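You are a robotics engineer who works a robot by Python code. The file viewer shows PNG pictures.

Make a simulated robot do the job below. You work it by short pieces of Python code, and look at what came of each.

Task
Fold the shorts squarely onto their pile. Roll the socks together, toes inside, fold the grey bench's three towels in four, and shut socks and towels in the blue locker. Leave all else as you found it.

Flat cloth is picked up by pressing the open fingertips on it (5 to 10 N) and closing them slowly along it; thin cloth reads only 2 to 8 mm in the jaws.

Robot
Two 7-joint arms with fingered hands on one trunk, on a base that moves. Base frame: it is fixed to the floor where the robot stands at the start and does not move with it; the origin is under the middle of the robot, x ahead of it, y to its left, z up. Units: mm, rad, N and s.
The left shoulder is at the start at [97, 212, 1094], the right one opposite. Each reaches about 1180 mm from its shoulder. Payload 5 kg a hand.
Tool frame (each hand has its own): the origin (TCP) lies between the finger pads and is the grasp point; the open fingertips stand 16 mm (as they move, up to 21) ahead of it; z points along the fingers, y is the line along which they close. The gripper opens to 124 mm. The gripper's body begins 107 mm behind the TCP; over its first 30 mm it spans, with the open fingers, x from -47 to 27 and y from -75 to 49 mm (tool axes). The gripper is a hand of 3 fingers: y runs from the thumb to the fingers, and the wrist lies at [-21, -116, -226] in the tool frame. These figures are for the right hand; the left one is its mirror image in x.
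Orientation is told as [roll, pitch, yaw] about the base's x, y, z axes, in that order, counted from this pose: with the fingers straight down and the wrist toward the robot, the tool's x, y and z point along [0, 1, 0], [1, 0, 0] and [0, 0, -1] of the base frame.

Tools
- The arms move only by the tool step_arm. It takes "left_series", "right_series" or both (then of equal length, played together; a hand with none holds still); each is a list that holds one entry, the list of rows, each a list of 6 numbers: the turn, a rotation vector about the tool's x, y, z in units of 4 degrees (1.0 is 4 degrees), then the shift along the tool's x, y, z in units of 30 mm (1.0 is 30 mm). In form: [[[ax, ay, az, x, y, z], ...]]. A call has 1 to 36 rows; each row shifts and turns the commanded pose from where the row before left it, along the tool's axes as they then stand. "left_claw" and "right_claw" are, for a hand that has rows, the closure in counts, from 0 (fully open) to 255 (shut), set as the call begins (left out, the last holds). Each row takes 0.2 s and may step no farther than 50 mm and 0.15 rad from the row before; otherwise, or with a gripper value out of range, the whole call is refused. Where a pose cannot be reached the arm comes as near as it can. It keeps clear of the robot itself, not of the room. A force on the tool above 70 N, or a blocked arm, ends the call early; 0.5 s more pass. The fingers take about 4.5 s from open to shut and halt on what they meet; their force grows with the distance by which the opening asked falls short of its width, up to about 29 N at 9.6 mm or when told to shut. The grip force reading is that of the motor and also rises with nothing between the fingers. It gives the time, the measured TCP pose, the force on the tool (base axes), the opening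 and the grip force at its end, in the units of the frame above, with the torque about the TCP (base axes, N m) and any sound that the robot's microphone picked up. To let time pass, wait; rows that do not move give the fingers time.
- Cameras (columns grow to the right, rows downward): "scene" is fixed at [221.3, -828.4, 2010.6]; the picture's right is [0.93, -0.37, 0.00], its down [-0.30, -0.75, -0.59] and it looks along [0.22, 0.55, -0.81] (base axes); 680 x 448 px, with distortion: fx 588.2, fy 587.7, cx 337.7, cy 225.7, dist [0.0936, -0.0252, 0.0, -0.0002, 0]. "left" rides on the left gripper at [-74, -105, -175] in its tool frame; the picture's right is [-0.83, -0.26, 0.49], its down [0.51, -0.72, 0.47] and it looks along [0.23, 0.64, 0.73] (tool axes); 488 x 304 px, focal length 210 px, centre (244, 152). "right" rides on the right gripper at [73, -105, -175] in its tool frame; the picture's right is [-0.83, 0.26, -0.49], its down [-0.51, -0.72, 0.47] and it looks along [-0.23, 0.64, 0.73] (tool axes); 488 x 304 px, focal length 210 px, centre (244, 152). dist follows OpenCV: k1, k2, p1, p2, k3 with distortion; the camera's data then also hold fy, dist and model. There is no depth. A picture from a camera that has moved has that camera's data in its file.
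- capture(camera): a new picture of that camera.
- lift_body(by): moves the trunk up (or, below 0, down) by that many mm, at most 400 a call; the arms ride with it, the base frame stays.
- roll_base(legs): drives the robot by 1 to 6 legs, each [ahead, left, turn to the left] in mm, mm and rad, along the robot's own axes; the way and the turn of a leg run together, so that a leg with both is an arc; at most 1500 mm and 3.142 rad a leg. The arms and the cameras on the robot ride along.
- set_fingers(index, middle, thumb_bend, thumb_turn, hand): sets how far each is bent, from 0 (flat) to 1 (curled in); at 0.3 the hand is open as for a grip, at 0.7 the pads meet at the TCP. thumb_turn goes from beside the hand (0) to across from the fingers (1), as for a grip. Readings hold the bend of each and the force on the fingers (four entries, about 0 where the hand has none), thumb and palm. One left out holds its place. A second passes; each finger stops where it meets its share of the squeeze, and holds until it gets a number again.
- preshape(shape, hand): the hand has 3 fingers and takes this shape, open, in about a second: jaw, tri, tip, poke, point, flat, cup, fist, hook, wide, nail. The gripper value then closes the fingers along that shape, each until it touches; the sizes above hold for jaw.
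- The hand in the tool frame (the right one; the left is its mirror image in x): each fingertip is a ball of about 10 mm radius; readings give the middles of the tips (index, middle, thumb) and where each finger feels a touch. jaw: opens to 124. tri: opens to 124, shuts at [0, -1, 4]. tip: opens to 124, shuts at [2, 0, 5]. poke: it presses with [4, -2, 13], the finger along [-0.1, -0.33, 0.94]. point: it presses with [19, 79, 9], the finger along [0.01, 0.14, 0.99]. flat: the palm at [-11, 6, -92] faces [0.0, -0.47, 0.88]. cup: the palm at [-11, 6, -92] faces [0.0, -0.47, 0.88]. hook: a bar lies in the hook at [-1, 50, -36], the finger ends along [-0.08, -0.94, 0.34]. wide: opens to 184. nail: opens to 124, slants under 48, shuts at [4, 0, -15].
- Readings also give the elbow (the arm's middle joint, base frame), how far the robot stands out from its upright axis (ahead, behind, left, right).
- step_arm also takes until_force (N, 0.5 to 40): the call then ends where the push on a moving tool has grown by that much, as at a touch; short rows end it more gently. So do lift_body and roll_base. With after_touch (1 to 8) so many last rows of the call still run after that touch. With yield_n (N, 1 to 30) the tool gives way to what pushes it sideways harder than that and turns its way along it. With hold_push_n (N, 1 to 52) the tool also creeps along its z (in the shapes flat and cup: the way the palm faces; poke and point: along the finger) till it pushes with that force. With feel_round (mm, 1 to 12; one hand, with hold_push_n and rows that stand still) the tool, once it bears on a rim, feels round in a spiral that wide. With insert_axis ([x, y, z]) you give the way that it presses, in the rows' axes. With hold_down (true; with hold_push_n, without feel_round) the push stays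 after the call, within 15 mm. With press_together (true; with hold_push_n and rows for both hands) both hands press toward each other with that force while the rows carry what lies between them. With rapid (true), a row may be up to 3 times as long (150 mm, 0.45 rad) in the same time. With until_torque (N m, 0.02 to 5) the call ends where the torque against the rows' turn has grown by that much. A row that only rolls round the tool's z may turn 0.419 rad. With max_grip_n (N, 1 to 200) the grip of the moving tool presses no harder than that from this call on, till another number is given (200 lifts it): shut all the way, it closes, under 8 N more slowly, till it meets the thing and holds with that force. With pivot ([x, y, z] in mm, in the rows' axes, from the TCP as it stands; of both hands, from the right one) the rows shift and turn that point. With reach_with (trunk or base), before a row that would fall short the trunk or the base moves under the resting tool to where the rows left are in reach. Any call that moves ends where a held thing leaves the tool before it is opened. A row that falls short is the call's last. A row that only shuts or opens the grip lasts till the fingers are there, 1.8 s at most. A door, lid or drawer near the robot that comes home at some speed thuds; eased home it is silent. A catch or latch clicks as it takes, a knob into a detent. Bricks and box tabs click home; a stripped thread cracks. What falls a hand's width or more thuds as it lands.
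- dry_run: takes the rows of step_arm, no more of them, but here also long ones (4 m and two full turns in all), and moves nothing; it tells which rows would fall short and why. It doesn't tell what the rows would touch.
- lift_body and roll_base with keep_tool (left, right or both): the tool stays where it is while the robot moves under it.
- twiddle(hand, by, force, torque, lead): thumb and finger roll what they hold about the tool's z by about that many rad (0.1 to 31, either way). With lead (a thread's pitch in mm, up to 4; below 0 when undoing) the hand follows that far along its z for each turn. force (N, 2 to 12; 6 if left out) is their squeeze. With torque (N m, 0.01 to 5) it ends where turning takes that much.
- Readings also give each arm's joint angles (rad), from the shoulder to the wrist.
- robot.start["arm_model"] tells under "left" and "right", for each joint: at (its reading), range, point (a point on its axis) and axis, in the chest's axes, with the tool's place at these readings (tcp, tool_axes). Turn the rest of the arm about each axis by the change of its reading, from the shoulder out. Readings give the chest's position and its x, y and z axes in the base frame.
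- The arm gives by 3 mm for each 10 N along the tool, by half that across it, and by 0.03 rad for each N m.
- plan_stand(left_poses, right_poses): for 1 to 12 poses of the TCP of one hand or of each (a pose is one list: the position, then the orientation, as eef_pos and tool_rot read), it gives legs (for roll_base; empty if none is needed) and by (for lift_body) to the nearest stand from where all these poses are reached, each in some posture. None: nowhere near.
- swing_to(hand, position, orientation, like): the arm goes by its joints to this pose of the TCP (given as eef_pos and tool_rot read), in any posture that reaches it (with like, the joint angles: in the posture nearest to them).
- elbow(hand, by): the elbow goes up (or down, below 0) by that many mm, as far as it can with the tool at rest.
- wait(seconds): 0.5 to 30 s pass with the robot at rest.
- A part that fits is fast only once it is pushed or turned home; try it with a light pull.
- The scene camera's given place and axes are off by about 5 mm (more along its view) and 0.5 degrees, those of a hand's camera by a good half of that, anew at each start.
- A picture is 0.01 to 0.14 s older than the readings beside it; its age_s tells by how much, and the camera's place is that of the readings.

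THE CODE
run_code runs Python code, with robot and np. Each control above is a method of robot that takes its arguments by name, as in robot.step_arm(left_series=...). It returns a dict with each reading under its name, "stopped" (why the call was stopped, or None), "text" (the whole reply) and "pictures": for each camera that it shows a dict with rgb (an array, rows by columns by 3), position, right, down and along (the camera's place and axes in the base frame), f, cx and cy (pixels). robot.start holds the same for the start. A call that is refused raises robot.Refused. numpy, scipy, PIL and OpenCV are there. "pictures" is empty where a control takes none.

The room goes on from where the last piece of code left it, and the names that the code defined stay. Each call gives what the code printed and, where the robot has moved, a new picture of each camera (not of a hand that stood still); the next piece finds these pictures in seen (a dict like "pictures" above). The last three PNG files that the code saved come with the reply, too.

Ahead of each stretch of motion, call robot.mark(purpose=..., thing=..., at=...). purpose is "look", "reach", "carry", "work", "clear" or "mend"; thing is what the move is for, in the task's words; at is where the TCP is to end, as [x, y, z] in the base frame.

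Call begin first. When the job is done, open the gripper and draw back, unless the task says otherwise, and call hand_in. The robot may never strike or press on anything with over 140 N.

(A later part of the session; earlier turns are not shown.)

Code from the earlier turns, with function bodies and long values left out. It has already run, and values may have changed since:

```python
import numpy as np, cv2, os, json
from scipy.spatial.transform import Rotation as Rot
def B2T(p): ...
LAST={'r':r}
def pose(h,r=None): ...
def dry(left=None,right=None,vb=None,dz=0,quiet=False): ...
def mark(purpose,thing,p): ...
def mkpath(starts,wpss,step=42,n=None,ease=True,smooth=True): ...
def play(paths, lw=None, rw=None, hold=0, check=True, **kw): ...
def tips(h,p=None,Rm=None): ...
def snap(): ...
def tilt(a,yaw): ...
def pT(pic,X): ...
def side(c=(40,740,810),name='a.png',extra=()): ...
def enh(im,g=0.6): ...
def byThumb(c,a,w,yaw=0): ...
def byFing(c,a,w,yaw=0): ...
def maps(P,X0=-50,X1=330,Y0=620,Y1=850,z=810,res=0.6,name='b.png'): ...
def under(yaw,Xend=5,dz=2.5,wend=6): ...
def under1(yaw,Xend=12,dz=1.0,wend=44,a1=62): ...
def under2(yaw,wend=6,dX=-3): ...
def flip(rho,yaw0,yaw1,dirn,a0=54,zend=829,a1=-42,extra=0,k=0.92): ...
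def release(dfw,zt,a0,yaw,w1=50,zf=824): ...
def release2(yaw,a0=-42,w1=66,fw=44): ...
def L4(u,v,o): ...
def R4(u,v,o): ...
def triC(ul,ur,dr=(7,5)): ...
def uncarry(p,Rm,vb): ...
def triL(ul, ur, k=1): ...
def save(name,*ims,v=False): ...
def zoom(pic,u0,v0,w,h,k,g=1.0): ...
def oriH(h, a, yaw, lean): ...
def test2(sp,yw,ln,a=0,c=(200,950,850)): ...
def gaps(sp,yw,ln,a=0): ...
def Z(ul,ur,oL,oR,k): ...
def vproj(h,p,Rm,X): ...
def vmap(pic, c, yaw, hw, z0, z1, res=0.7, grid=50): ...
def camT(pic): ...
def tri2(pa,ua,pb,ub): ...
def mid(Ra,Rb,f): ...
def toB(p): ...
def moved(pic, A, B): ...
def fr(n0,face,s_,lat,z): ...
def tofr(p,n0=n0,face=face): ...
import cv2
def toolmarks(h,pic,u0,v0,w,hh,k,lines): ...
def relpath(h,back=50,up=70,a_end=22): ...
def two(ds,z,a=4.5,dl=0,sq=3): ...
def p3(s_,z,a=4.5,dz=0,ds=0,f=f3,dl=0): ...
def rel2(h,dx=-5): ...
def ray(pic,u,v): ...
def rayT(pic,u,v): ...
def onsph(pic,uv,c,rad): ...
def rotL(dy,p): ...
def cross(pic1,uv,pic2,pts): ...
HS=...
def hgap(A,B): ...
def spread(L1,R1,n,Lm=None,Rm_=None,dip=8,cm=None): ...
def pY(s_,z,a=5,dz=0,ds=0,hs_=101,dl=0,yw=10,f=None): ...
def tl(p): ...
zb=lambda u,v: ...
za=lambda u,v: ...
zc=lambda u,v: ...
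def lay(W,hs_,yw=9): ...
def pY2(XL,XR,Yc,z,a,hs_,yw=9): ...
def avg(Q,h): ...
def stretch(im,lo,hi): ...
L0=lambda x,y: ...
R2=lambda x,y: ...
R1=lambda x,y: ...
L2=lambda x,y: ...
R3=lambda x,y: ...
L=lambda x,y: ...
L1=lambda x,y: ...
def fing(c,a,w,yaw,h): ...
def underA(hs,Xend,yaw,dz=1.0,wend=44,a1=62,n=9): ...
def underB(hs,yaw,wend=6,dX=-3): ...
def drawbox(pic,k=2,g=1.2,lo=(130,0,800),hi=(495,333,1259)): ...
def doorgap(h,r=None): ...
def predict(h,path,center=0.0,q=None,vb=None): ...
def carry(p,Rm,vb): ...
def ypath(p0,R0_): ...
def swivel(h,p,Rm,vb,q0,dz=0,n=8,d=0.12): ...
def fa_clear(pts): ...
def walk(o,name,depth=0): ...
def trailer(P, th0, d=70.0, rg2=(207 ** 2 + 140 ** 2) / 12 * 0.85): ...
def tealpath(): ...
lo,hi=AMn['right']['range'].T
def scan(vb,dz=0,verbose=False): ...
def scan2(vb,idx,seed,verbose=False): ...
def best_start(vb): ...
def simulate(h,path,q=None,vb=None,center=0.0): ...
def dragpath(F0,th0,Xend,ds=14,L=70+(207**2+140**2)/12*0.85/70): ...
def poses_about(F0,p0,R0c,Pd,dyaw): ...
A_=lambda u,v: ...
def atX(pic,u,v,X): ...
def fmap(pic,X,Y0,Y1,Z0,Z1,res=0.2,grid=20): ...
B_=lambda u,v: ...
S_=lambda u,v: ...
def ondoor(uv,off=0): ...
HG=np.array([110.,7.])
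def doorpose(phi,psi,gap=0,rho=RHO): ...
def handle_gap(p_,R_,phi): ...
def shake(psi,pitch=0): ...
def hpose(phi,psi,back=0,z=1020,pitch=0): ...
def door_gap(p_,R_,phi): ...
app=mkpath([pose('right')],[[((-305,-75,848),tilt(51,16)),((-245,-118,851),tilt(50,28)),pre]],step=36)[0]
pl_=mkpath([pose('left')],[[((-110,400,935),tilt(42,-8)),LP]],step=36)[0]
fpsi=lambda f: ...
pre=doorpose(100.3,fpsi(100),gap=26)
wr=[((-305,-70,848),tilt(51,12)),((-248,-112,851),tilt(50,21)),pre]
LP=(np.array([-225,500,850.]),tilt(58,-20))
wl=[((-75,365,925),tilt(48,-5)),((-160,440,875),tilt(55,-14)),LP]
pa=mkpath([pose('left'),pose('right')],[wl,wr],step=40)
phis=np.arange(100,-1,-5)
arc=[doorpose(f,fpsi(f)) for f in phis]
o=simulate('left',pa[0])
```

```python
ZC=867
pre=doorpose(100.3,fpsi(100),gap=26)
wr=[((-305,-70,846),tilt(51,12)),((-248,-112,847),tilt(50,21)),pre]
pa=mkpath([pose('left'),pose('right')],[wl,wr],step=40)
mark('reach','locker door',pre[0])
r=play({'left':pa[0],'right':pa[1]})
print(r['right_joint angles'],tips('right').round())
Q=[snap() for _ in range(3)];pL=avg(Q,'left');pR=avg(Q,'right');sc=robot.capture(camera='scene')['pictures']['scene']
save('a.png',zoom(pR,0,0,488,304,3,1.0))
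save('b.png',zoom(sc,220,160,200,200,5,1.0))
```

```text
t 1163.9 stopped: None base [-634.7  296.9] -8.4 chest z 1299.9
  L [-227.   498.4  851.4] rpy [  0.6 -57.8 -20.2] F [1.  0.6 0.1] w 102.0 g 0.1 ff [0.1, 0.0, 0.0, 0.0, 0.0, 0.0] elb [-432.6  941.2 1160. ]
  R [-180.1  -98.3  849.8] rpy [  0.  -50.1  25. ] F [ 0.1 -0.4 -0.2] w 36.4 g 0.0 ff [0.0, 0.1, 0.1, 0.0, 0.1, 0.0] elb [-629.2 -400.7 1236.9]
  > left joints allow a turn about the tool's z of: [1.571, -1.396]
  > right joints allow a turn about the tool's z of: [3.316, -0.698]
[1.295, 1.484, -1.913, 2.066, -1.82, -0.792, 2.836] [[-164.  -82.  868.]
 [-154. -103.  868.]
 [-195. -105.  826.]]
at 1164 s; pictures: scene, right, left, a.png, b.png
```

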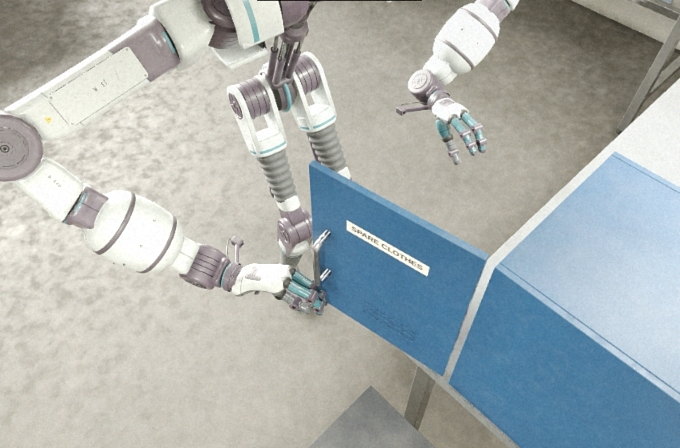

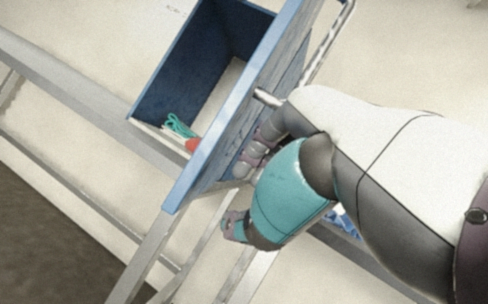

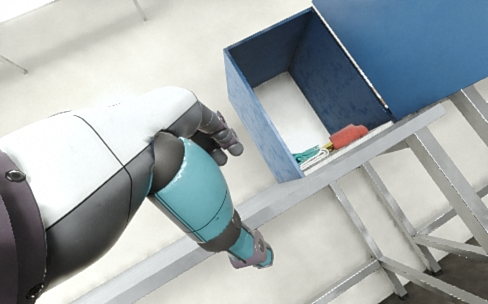

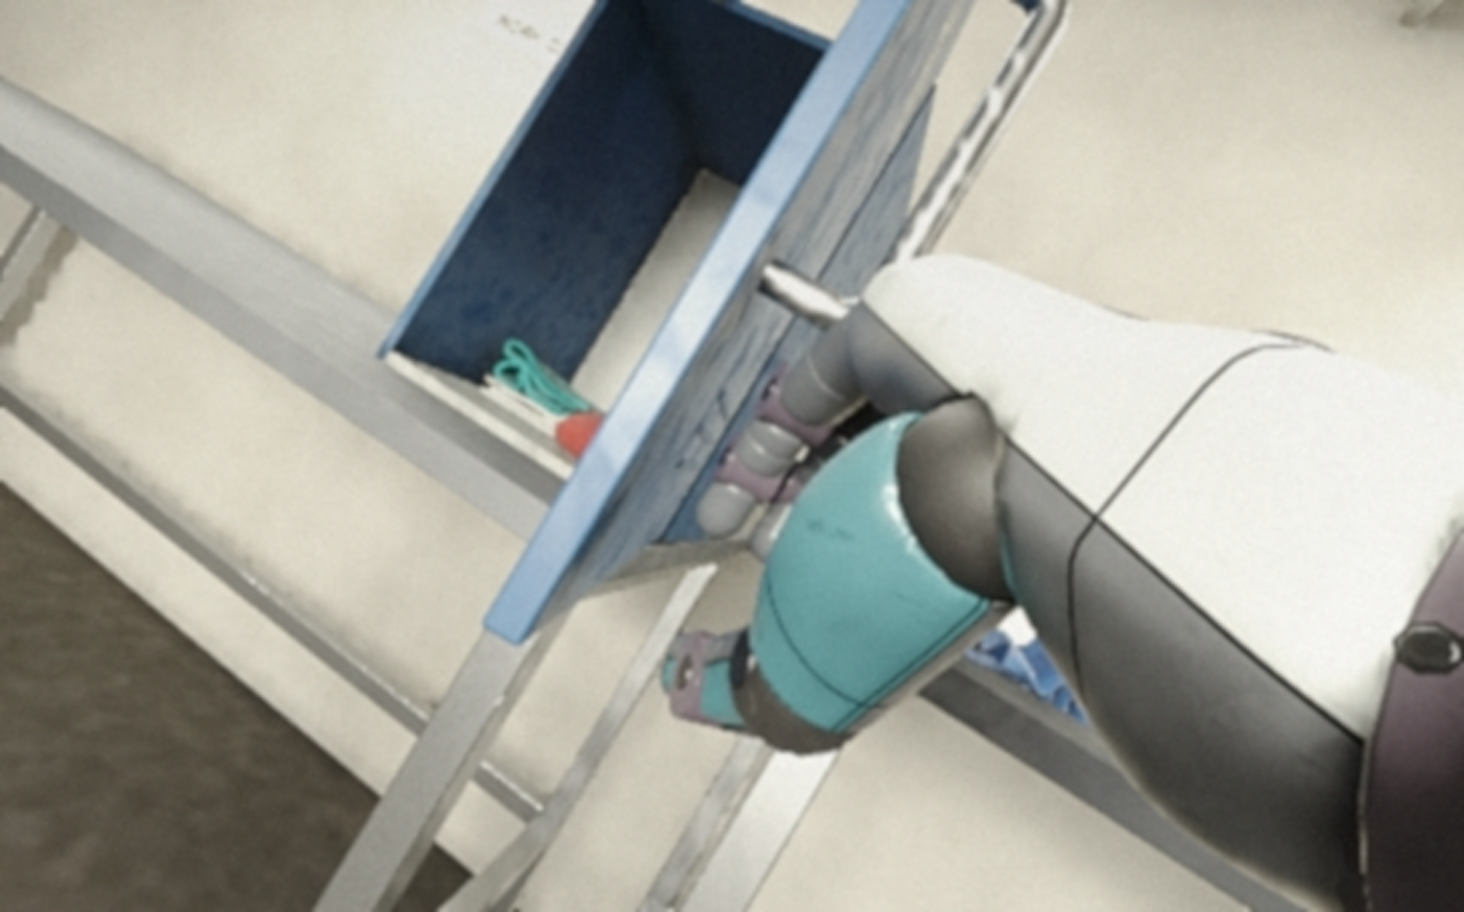

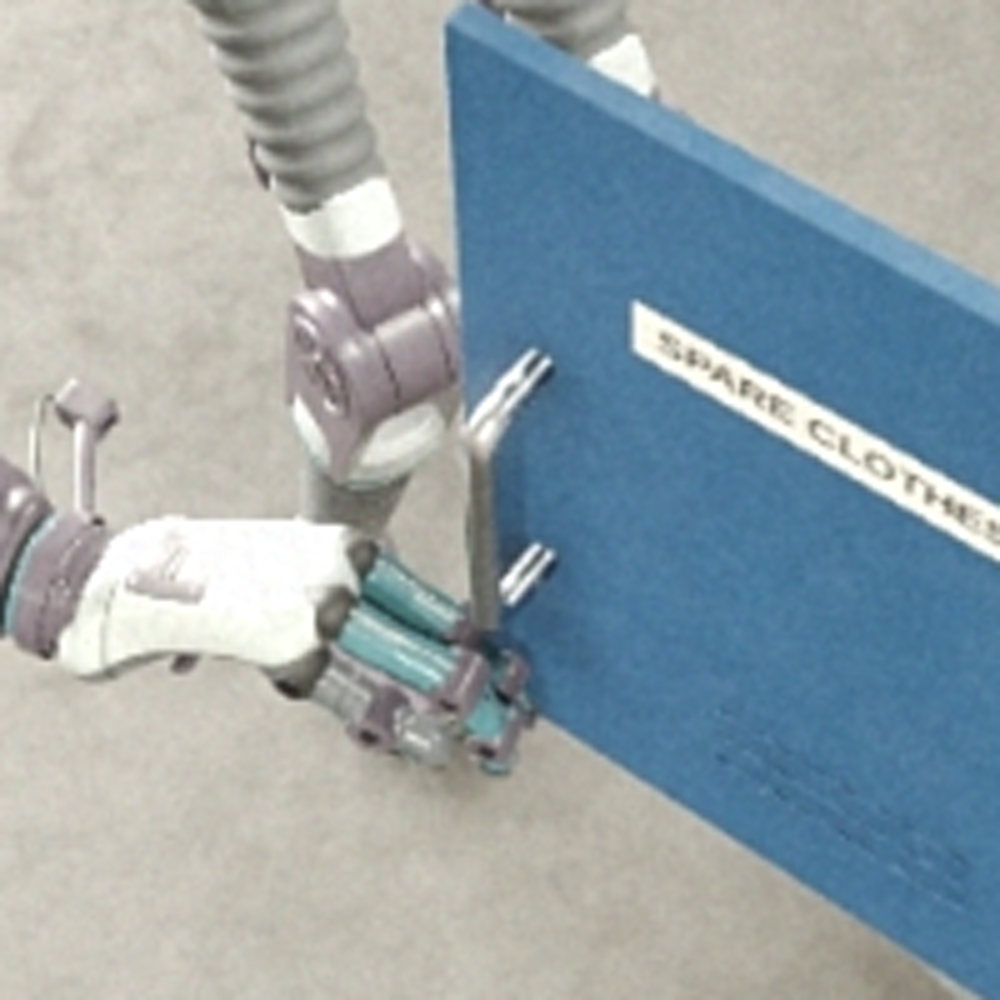

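```python
ph=[103.5,101.5,100,98.3,96,93,89.5,85.5,81.5,77.5,73.5,69.5,65.5,62,59,56.7,55]
path=[doorpose(f,fpsi(f)) for f in ph]
mark('work','locker door',doorpose(0,4)[0])
r=play({'right':path})
print(r['right_finger forces'])
Q=[snap() for _ in range(3)];pL=avg(Q,'left');pR=avg(Q,'right');sc=robot.capture(camera='scene')['pictures']['scene']
def drawdoor(pic,phi,k,hg=(111,-1)):
    im=np.ascontiguousarray(zoom(pic,0,0,pic['rgb'].shape[1],pic['rgb'].shape[0],k,1.0));f=np.radians(phi);u=np.array([-np.sin(f),np.cos(f)])
    for rho,z in[(r_,z_) for r_ in np.linspace(0,335,12) for z_ in(808,1259)]+[(335,z_) for z_ in np.linspace(808,1259,12)]:
        a=pT(pic,[*(np.array(hg)+rho*u),z])[0];cv2.circle(im,(int((a[0]+.5)*k),int((a[1]+.5)*k)),2,(255,0,0),-1)
    return im
save('a.png',drawdoor(sc,55,2)[100:850,400:1360])
save('b.png',zoom(pR,100,40,300,230,4,1.0))
```

```text
t 1167.7 stopped: None base [-634.7  296.9] -8.4 chest z 1299.6
  L [-226.7  498.   851.1] rpy [  0.6 -57.7 -20.1] F [1.  0.6 0.1] w 102.0 g 0.1 ff [0.0, 0.0, 0.0, 0.0, 0.0, 0.0] elb [-431.9  940.9 1159.1]
  R [-146.6  143.1  848.4] rpy [  0.3 -49.9  27.6] F [-0.7 -1.1 -1.1] w 36.0 g 0.0 ff [1.5, 0.1, 0.0, 0.1, 0.1, 0.0] elb [-487.2 -355.7 1120.9]
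  > right joints allow a turn about the tool's z of: [2.967, -1.745]
[1.5, 0.1, 0.0, 0.1, 0.1, 0.0]
at 1168 s; pictures: scene, right, a.png, b.png
```

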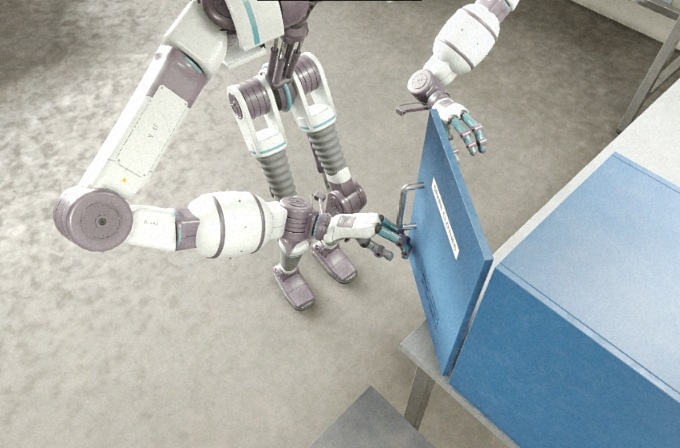

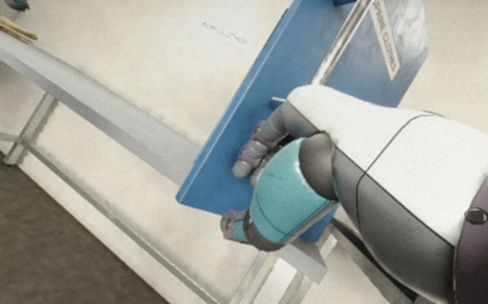

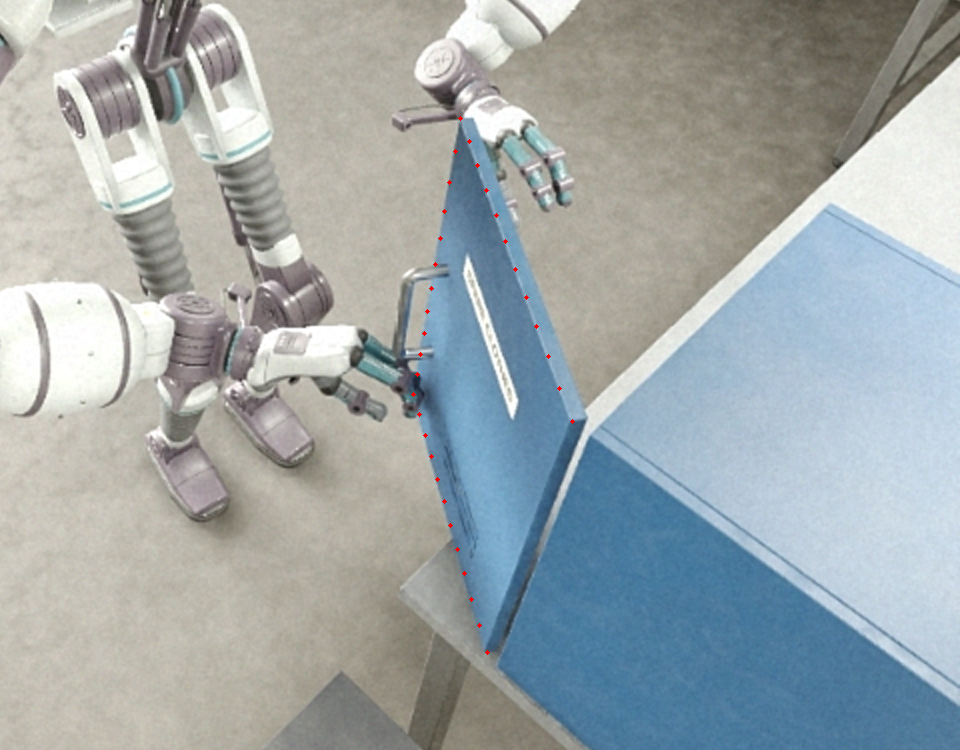

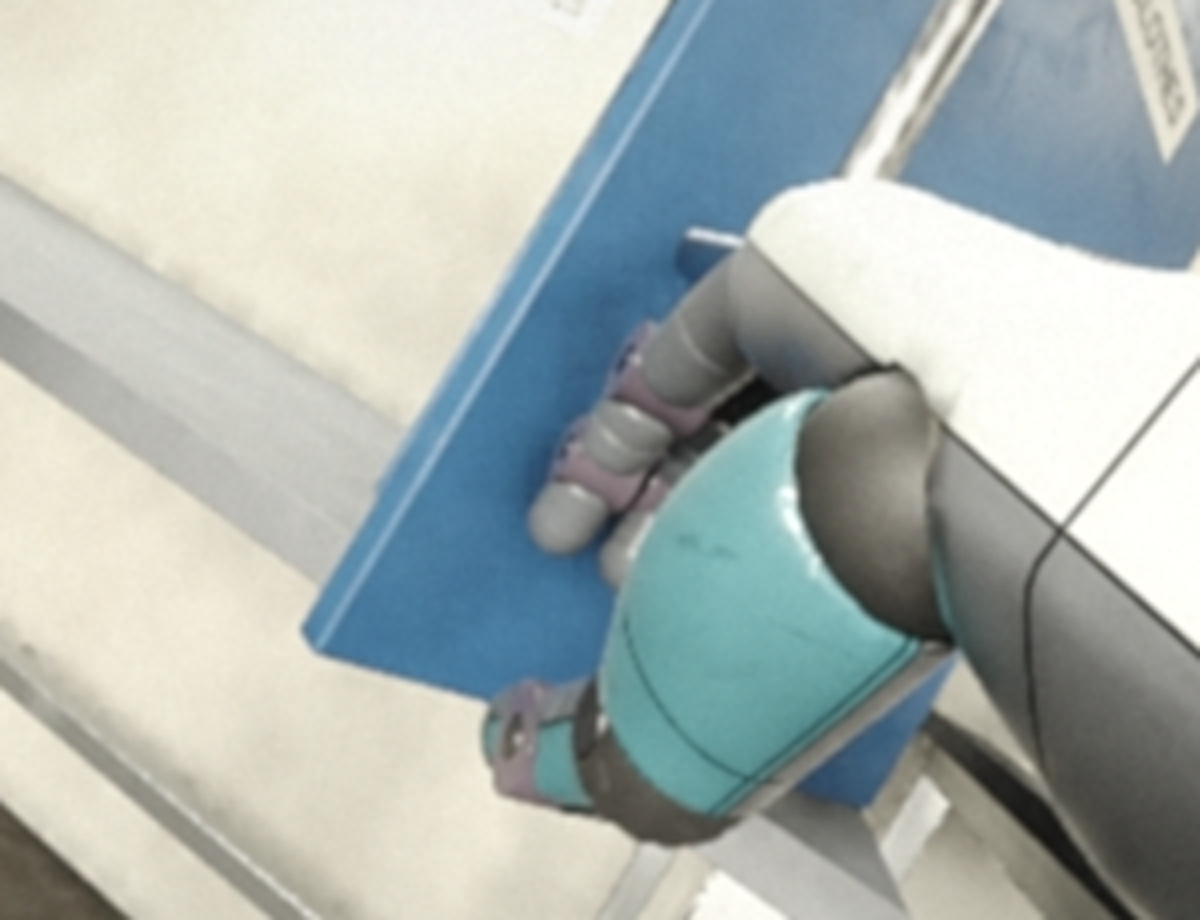

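```python
ph=[53,50,46,42,38,34,30,26,22,18.5,15,12,9.5,7.5,6]
r=play({'right':[doorpose(f,fpsi(f)) for f in ph]})
assert r['stopped'] is None and max(r['right_finger forces'])<6
ph=np.arange(5.2,-2.5,-0.8)
r=play({'right':[doorpose(f,fpsi(max(f,0))) for f in ph]},until_force=4)
print(tips('right').round(1),r['right_finger forces'])
Q=[snap() for _ in range(3)];pL=avg(Q,'left');pR=avg(Q,'right');sc=robot.capture(camera='scene')['pictures']['scene']
save('a.png',zoom(sc,420,120,260,280,4,1.0))
save('b.png',zoom(pL,200,0,220,220,5,1.0))
save('c.png',zoom(pR,0,0,488,304,3,1.0))
```

```text
t 1171.2 stopped: None base [-634.7  296.9] -8.4 chest z 1299.7
  L [-226.8  498.2  851.2] rpy [  0.6 -57.7 -20.1] F [1.2 0.  0.1] w 102.0 g 0.0 ff [0.1, 0.0, 0.0, 0.1, 0.0, 0.0] elb [-431.9  940.9 1159.1]
  R [ 45.7 278.7 849.7] rpy [ -0.2 -50.3   7.5] F [-0.2  0.1 -0.5] w 36.8 g 0.1 ff [0.0, 0.8, 0.0, 0.0, 0.0, 0.1] elb [-315.9 -185.3 1017.1]
  > right joints allow a turn about the tool's z of: [2.967, -2.094]
t 1173.6 stopped: None base [-634.7  296.9] -8.4 chest z 1299.8
  L [-227.1  498.   851.2] rpy [  0.6 -57.7 -20.1] F [1.2 0.3 0.1] w 102.0 g 0.0 ff [0.1, 0.0, 0.0, 0.0, 0.0, 0.0] elb [-432.2  940.  1159. ]
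  R [ 82.  282.7 849.3] rpy [  0.1 -50.    4. ] F [-2.2 -0.2  0. ] w 36.8 g 0.1 ff [0.0, 2.6, 0.0, 0.0, 0.0, 0.0] elb [-301.4 -163.  1012.9]
  > right joints allow a turn about the tool's z of: [2.793, -2.094]
  > heard: click
[[102.3 292.9 866.8]
 [102.6 270.  866.8]
 [ 66.1 281.6 825.3]] [0.0, 2.6, 0.0, 0.0, 0.0, 0.0]
at 1174 s; pictures: scene, right, a.png, b.png, c.png
```

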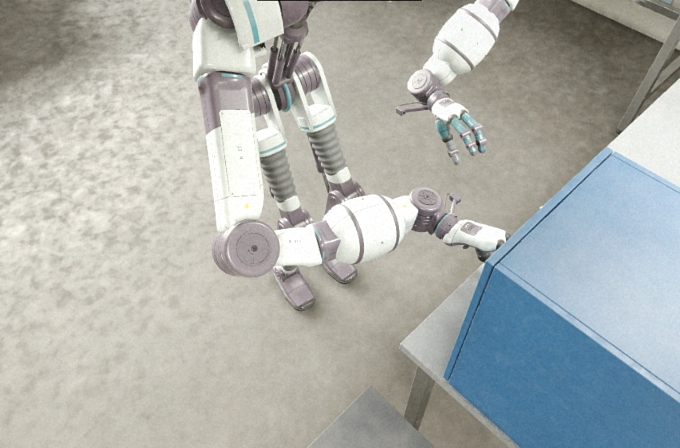

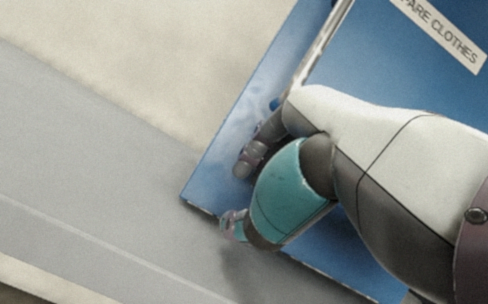

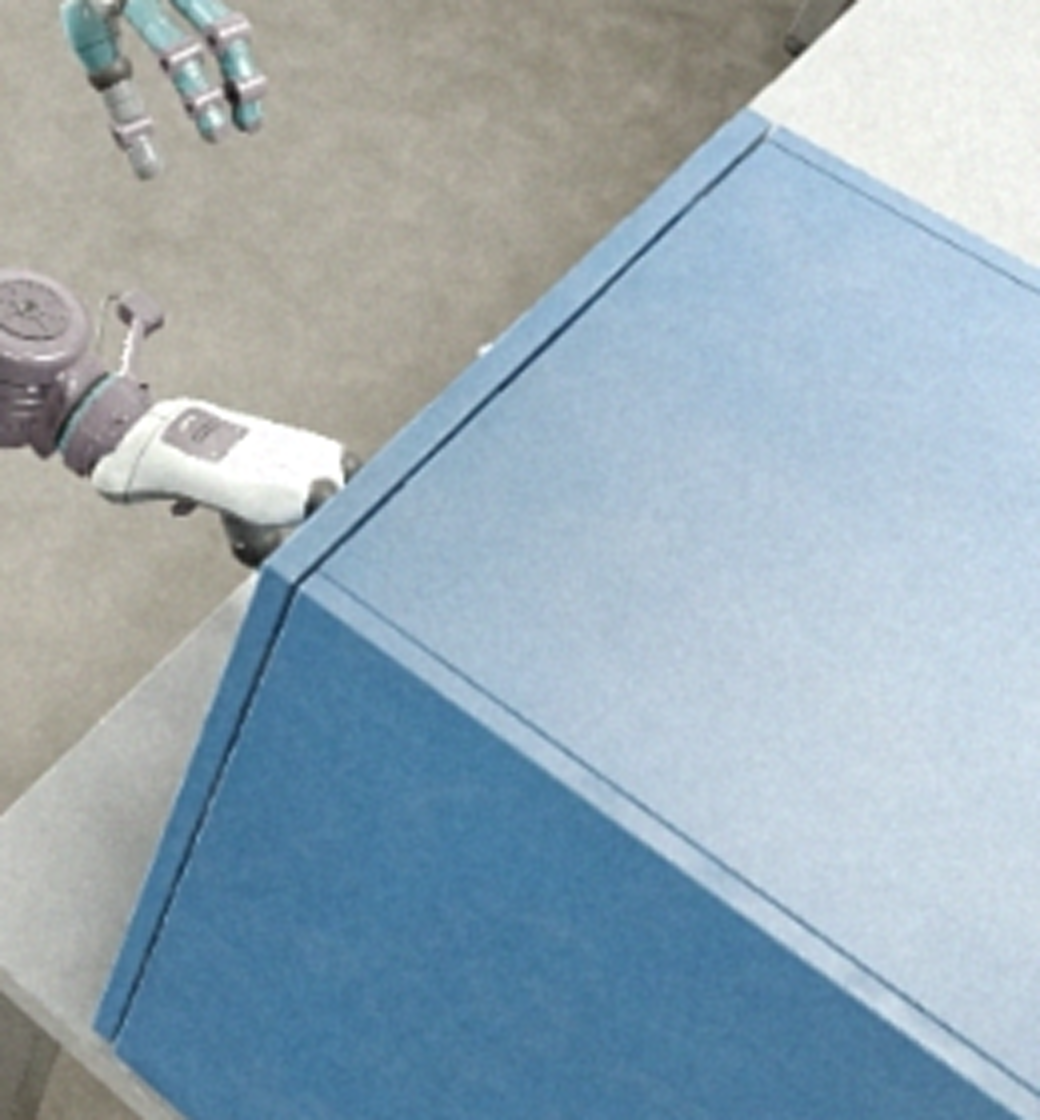

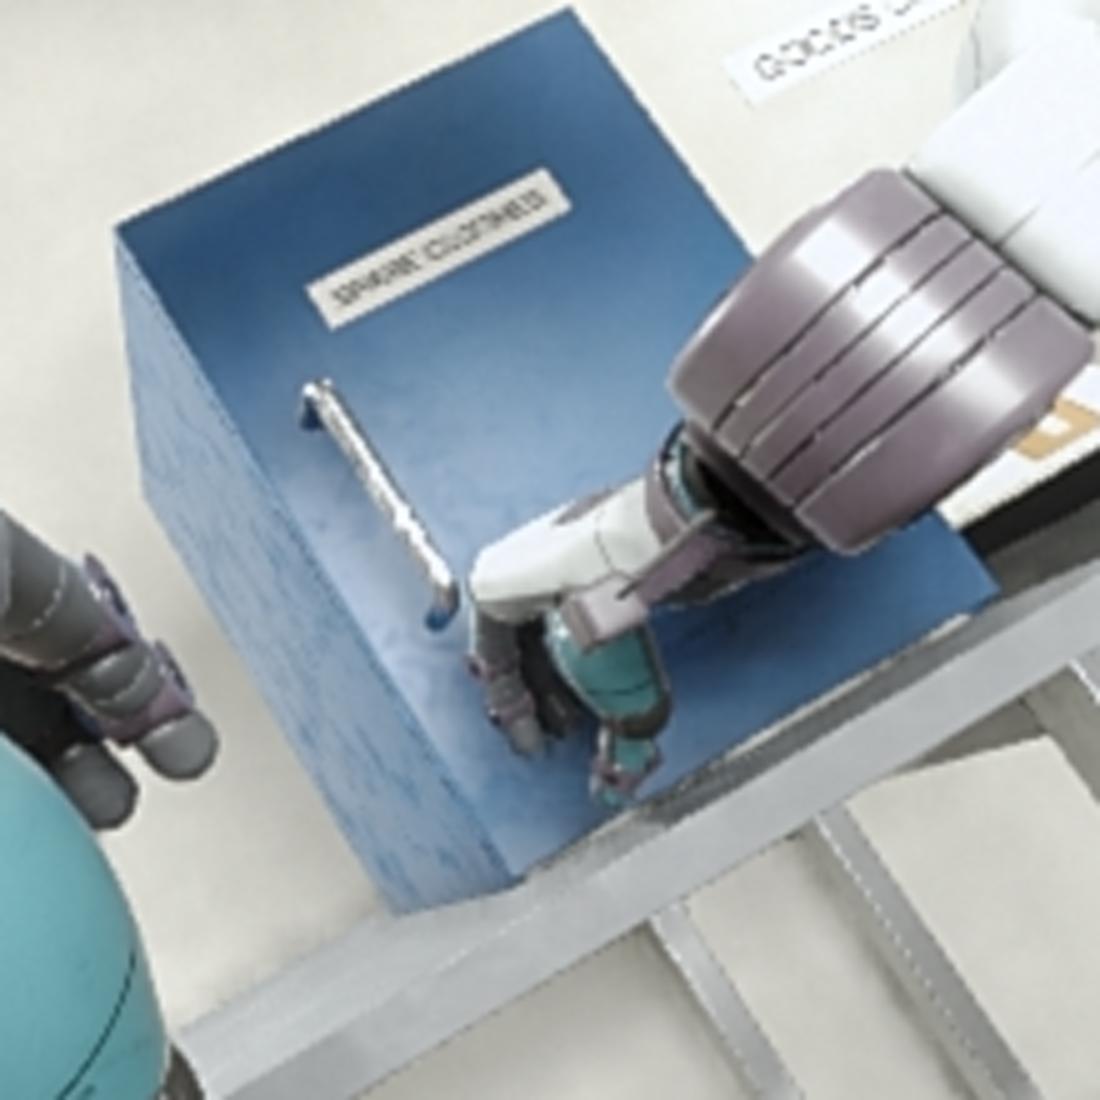

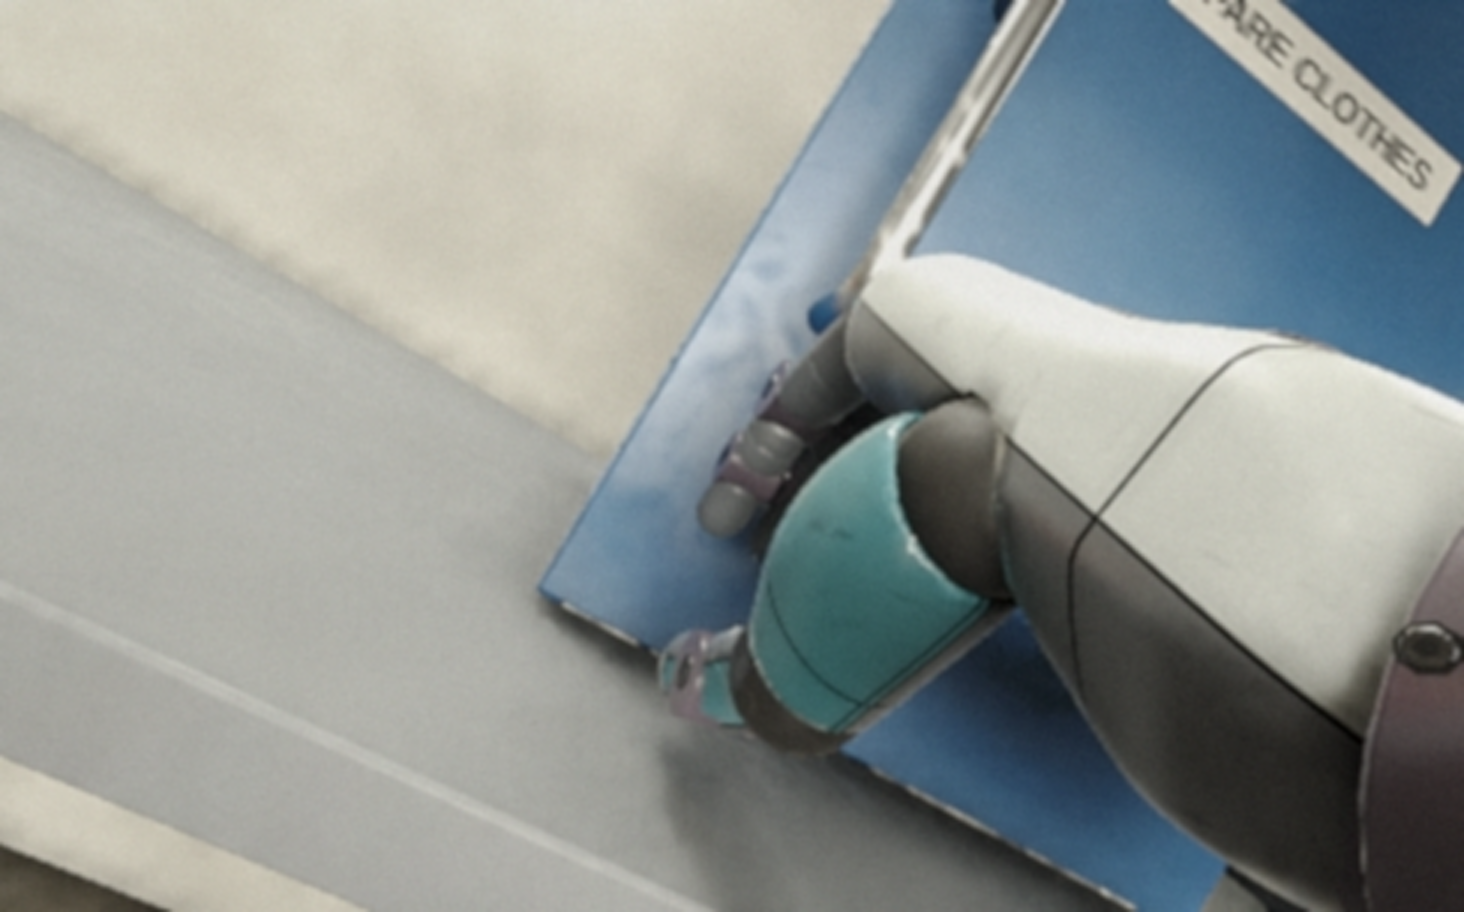

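```python
print(pose('right')); print(pose('left'))
```

```text
(array([ 82. , 282.7, 849.3]), array([[-0.1,  0.6,  0.8],
       [ 1. ,  0. ,  0.1],
       [ 0. ,  0.8, -0.6]]))
(array([-227.1,  498. ,  851.2]), array([[ 0.3,  0.5,  0.8],
       [ 0.9, -0.2, -0.3],
       [ 0. ,  0.8, -0.5]]))
at 1174 s; pictures: none, as the robot has not moved
```

```python
wps=[(np.array([0,270,856.]),tilt(50,4)),(np.array([-190,150,865.]),tilt(55,4))]
pa=mkpath([pose('right')],[wps],42)[0]
print(len(pa))
dry(right=pa)
for p_,R_ in pa: print(np.round(p_), hgap(pose('left'),(p_,R_)))
out=simulate('right',pa)
for q,e,pts in out: print(np.round(q,2),round(e,1))
print(LAST['r']['text'])
```

```text
10
every row is in reach
[ 67. 282. 851.] (124, 1, 14)
[ 38. 278. 853.] (116, 1, 14)
[  2. 271. 856.] (117, 1, 14)
[-31. 261. 858.] (129, 1, 14)
[-64. 247. 860.] (149, 1, 13)
[-96. 229. 862.] (175, 1, 13)
[-127.  208.  863.] (202, 13, 14)
[-156.  184.  864.] (216, 13, 14)
[-179.  162.  865.] (233, 13, 14)
[-190.  150.  865.] (243, 13, 14)
[ 1.3  0.5 -1.7  1.9 -0.7 -1.2  1.8] 0.0
[ 1.2  0.5 -1.7  1.9 -0.7 -1.3  1.7] 0.0
[ 1.2  0.6 -1.7  2.  -0.8 -1.3  1.7] 0.0
[ 1.2  0.6 -1.7  2.1 -0.8 -1.4  1.7] 0.0
[ 1.2  0.6 -1.7  2.1 -0.9 -1.4  1.7] 0.0
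[ 1.1  0.7 -1.8  2.2 -1.  -1.4  1.7] 0.0
[ 1.1  0.8 -1.8  2.2 -1.  -1.4  1.7] 0.0
[ 1.1  0.8 -1.8  2.3 -1.1 -1.5  1.8] 0.0
[ 1.1  0.9 -1.9  2.3 -1.2 -1.5  1.8] 0.0
[ 1.1  0.9 -1.9  2.3 -1.2 -1.5  1.8] 0.0
time: 1173.6
left_eef_pos: [940.2, 43.4, 851.2]
left_tool_rot: [0.011, -1.007, -1.529]
left_ft_force: [0.7, -1.0, 0.1]
left_ft_torque: [0.05, 0.01, -0.12]
left_width: 102.0
left_gripper_force: 0.0
left_shape: jaw
left_bend: [0.38, 0.38, 0.36, 0.99]
left_finger forces: [0.1, 0.0, 0.0, 0.0, 0.0, 0.0]
left_fingertips: [[-8.5, 60.2, 5.4], [15.0, 59.6, 4.5], [-0.6, -60.7, 4.4]]
left_joint angles: [0.799, 1.344, -1.836, 2.302, -1.592, -1.419, 2.213]
left_elbow: [1270.1, 402.0, 1159.0]
right_eef_pos: [859.6, -324.6, 849.3]
right_tool_rot: [0.002, -0.873, -1.108]
right_ft_force: [-1.0, 2.0, 0.0]
right_ft_torque: [-0.17, -0.09, -0.12]
right_width: 36.8
right_gripper_force: 0.1
right_shape: jaw
right_bend: [0.59, 0.59, 0.58, 1.0]
right_finger forces: [0.0, 2.6, 0.0, 0.0, 0.0, 0.0]
right_fingertips: [[8.7, 26.9, 4.8], [-14.1, 26.0, 3.8], [0.0, -28.7, 3.2]]
right_touch: [-, [-16.4, 51.3, 1.9], -]
right_joint angles: [1.276, 0.482, -1.651, 1.84, -0.712, -1.232, 1.759]
right_elbow: [301.1, -140.9, 1012.9]
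right joints allow a turn about the tool's z of: [2.793, -2.094]
trunk travel left (down, up): [-482.0, 82.0]
robot x, y, heading: [598.4, 343.0, -1.325]
stands out: [750.0, 260.0, 750.0, 480.0]
chest position: [604.1, 305.1, 1299.8]
chest axes: [[0.2246, -0.8991, -0.3757], [0.9702, 0.2423, 0.0001], [0.091, -0.3645, 0.9267]]
heard: click
at 1174 s; pictures: scene
```

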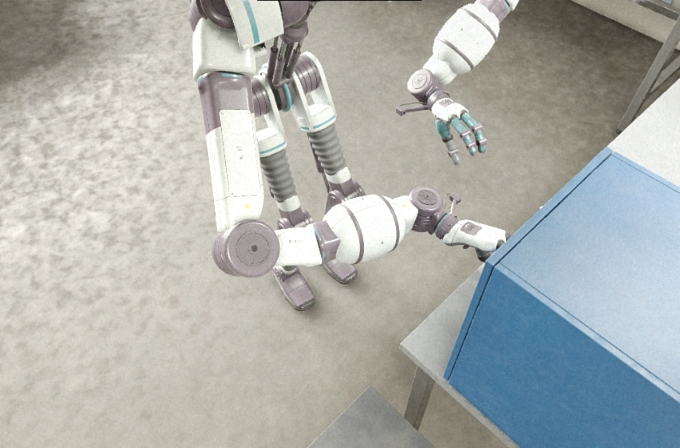

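```python
mark('clear','locker door',wps[-1][0])
play({'right':pa[:4]})
r=play({'right':pa[4:]},rw=102,hold=3)
```

```text
t 1174.9 stopped: None base [-634.7  296.8] -8.4 chest z 1300.2
  L [-227.3  498.   851.2] rpy [  0.6 -57.7 -20.1] F [ 1.1 -0.2  0.1] w 102.0 g 0.0 ff [0.0, 0.1, 0.0, 0.0, 0.0, 0.0] elb [-432.2  940.  1159. ]
  R [-30.5 261.1 858.4] rpy [ -0.3 -50.4   3.9] F [ 0.9  0.1 -0.4] w 36.2 g 0.0 ff [0.1, 0.0, 0.0, 0.1, 0.1, 0.0] elb [-347.4 -203.7 1004.1]
  > right joints allow a turn about the tool's z of: [2.967, -5.585]
t 1176.8 stopped: None base [-634.7  296.9] -8.4 chest z 1299.7
  L [-226.7  498.2  851.1] rpy [  0.6 -57.7 -20.1] F [1.  0.2 0.1] w 102.0 g 0.0 ff [0.1, 0.1, 0.1, 0.1, 0.0, 0.0] elb [-431.8  941.1 1159.1]
  R [-189.6  149.8  864. ] rpy [  0.3 -55.1   4. ] F [ 0.5 -0.2 -0.2] w 102.0 g 0.1 ff [0.0, 0.1, 0.0, 0.1, 0.1, 0.0] elb [-472.  -308.9 1039.9]
  > right joints allow a turn about the tool's z of: [2.793, -4.538]
at 1177 s; pictures: scene, right
```

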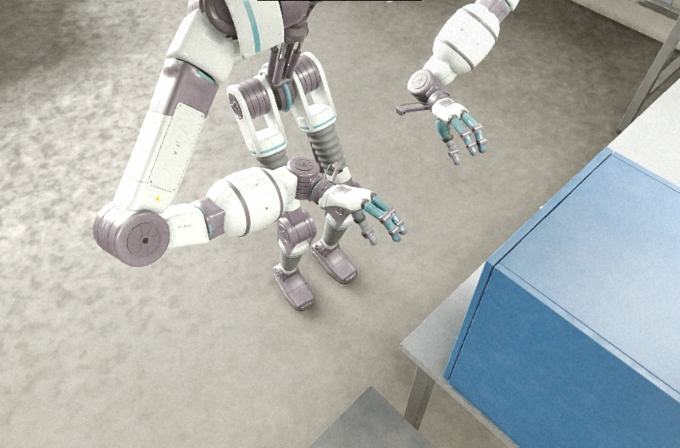

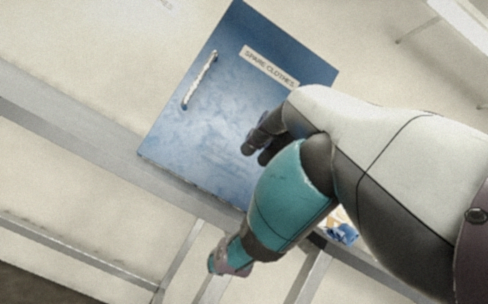

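```python
from PIL import Image
p=robot.capture(camera='left')['pictures']['left']
Image.fromarray(p['rgb']).resize((976,608),Image.LANCZOS).save('final_left.png')
p=robot.capture(camera='right')['pictures']['right']
Image.fromarray(p['rgb']).resize((976,608),Image.LANCZOS).save('final_right.png')
```

```text
at 1177 s; pictures: final_left.png, final_right.png
```

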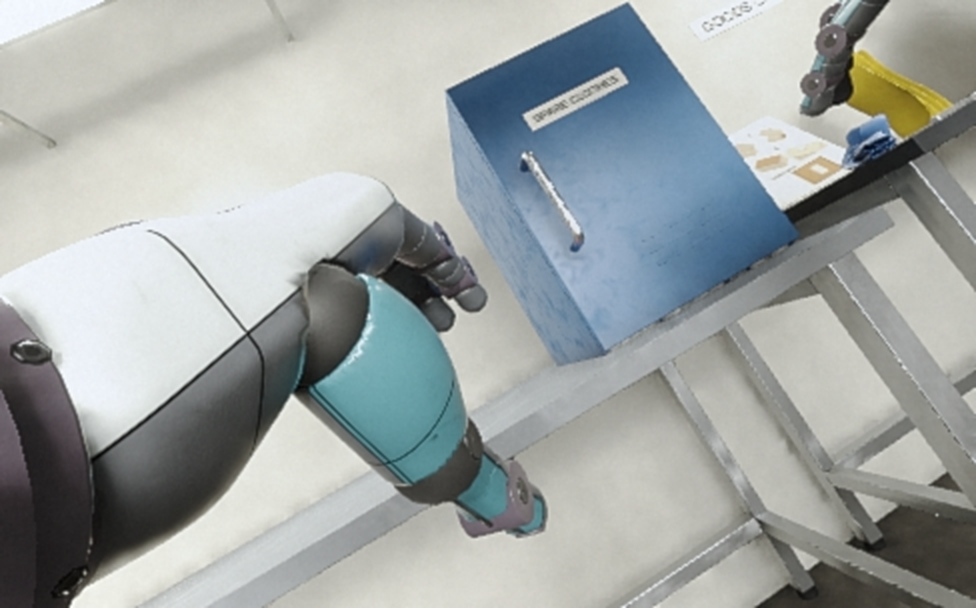

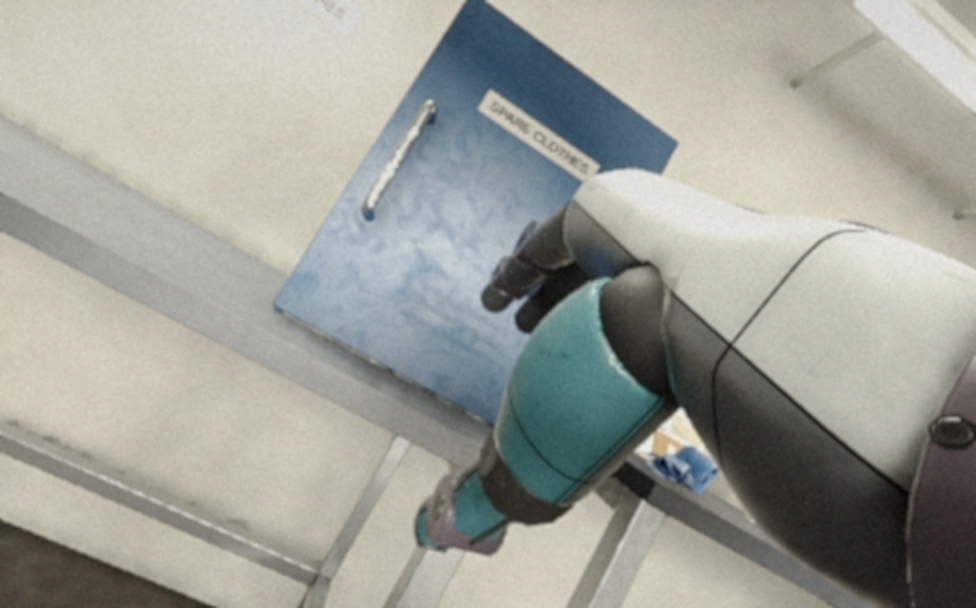

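Request:
hand_in()

```text
Handed in.
```

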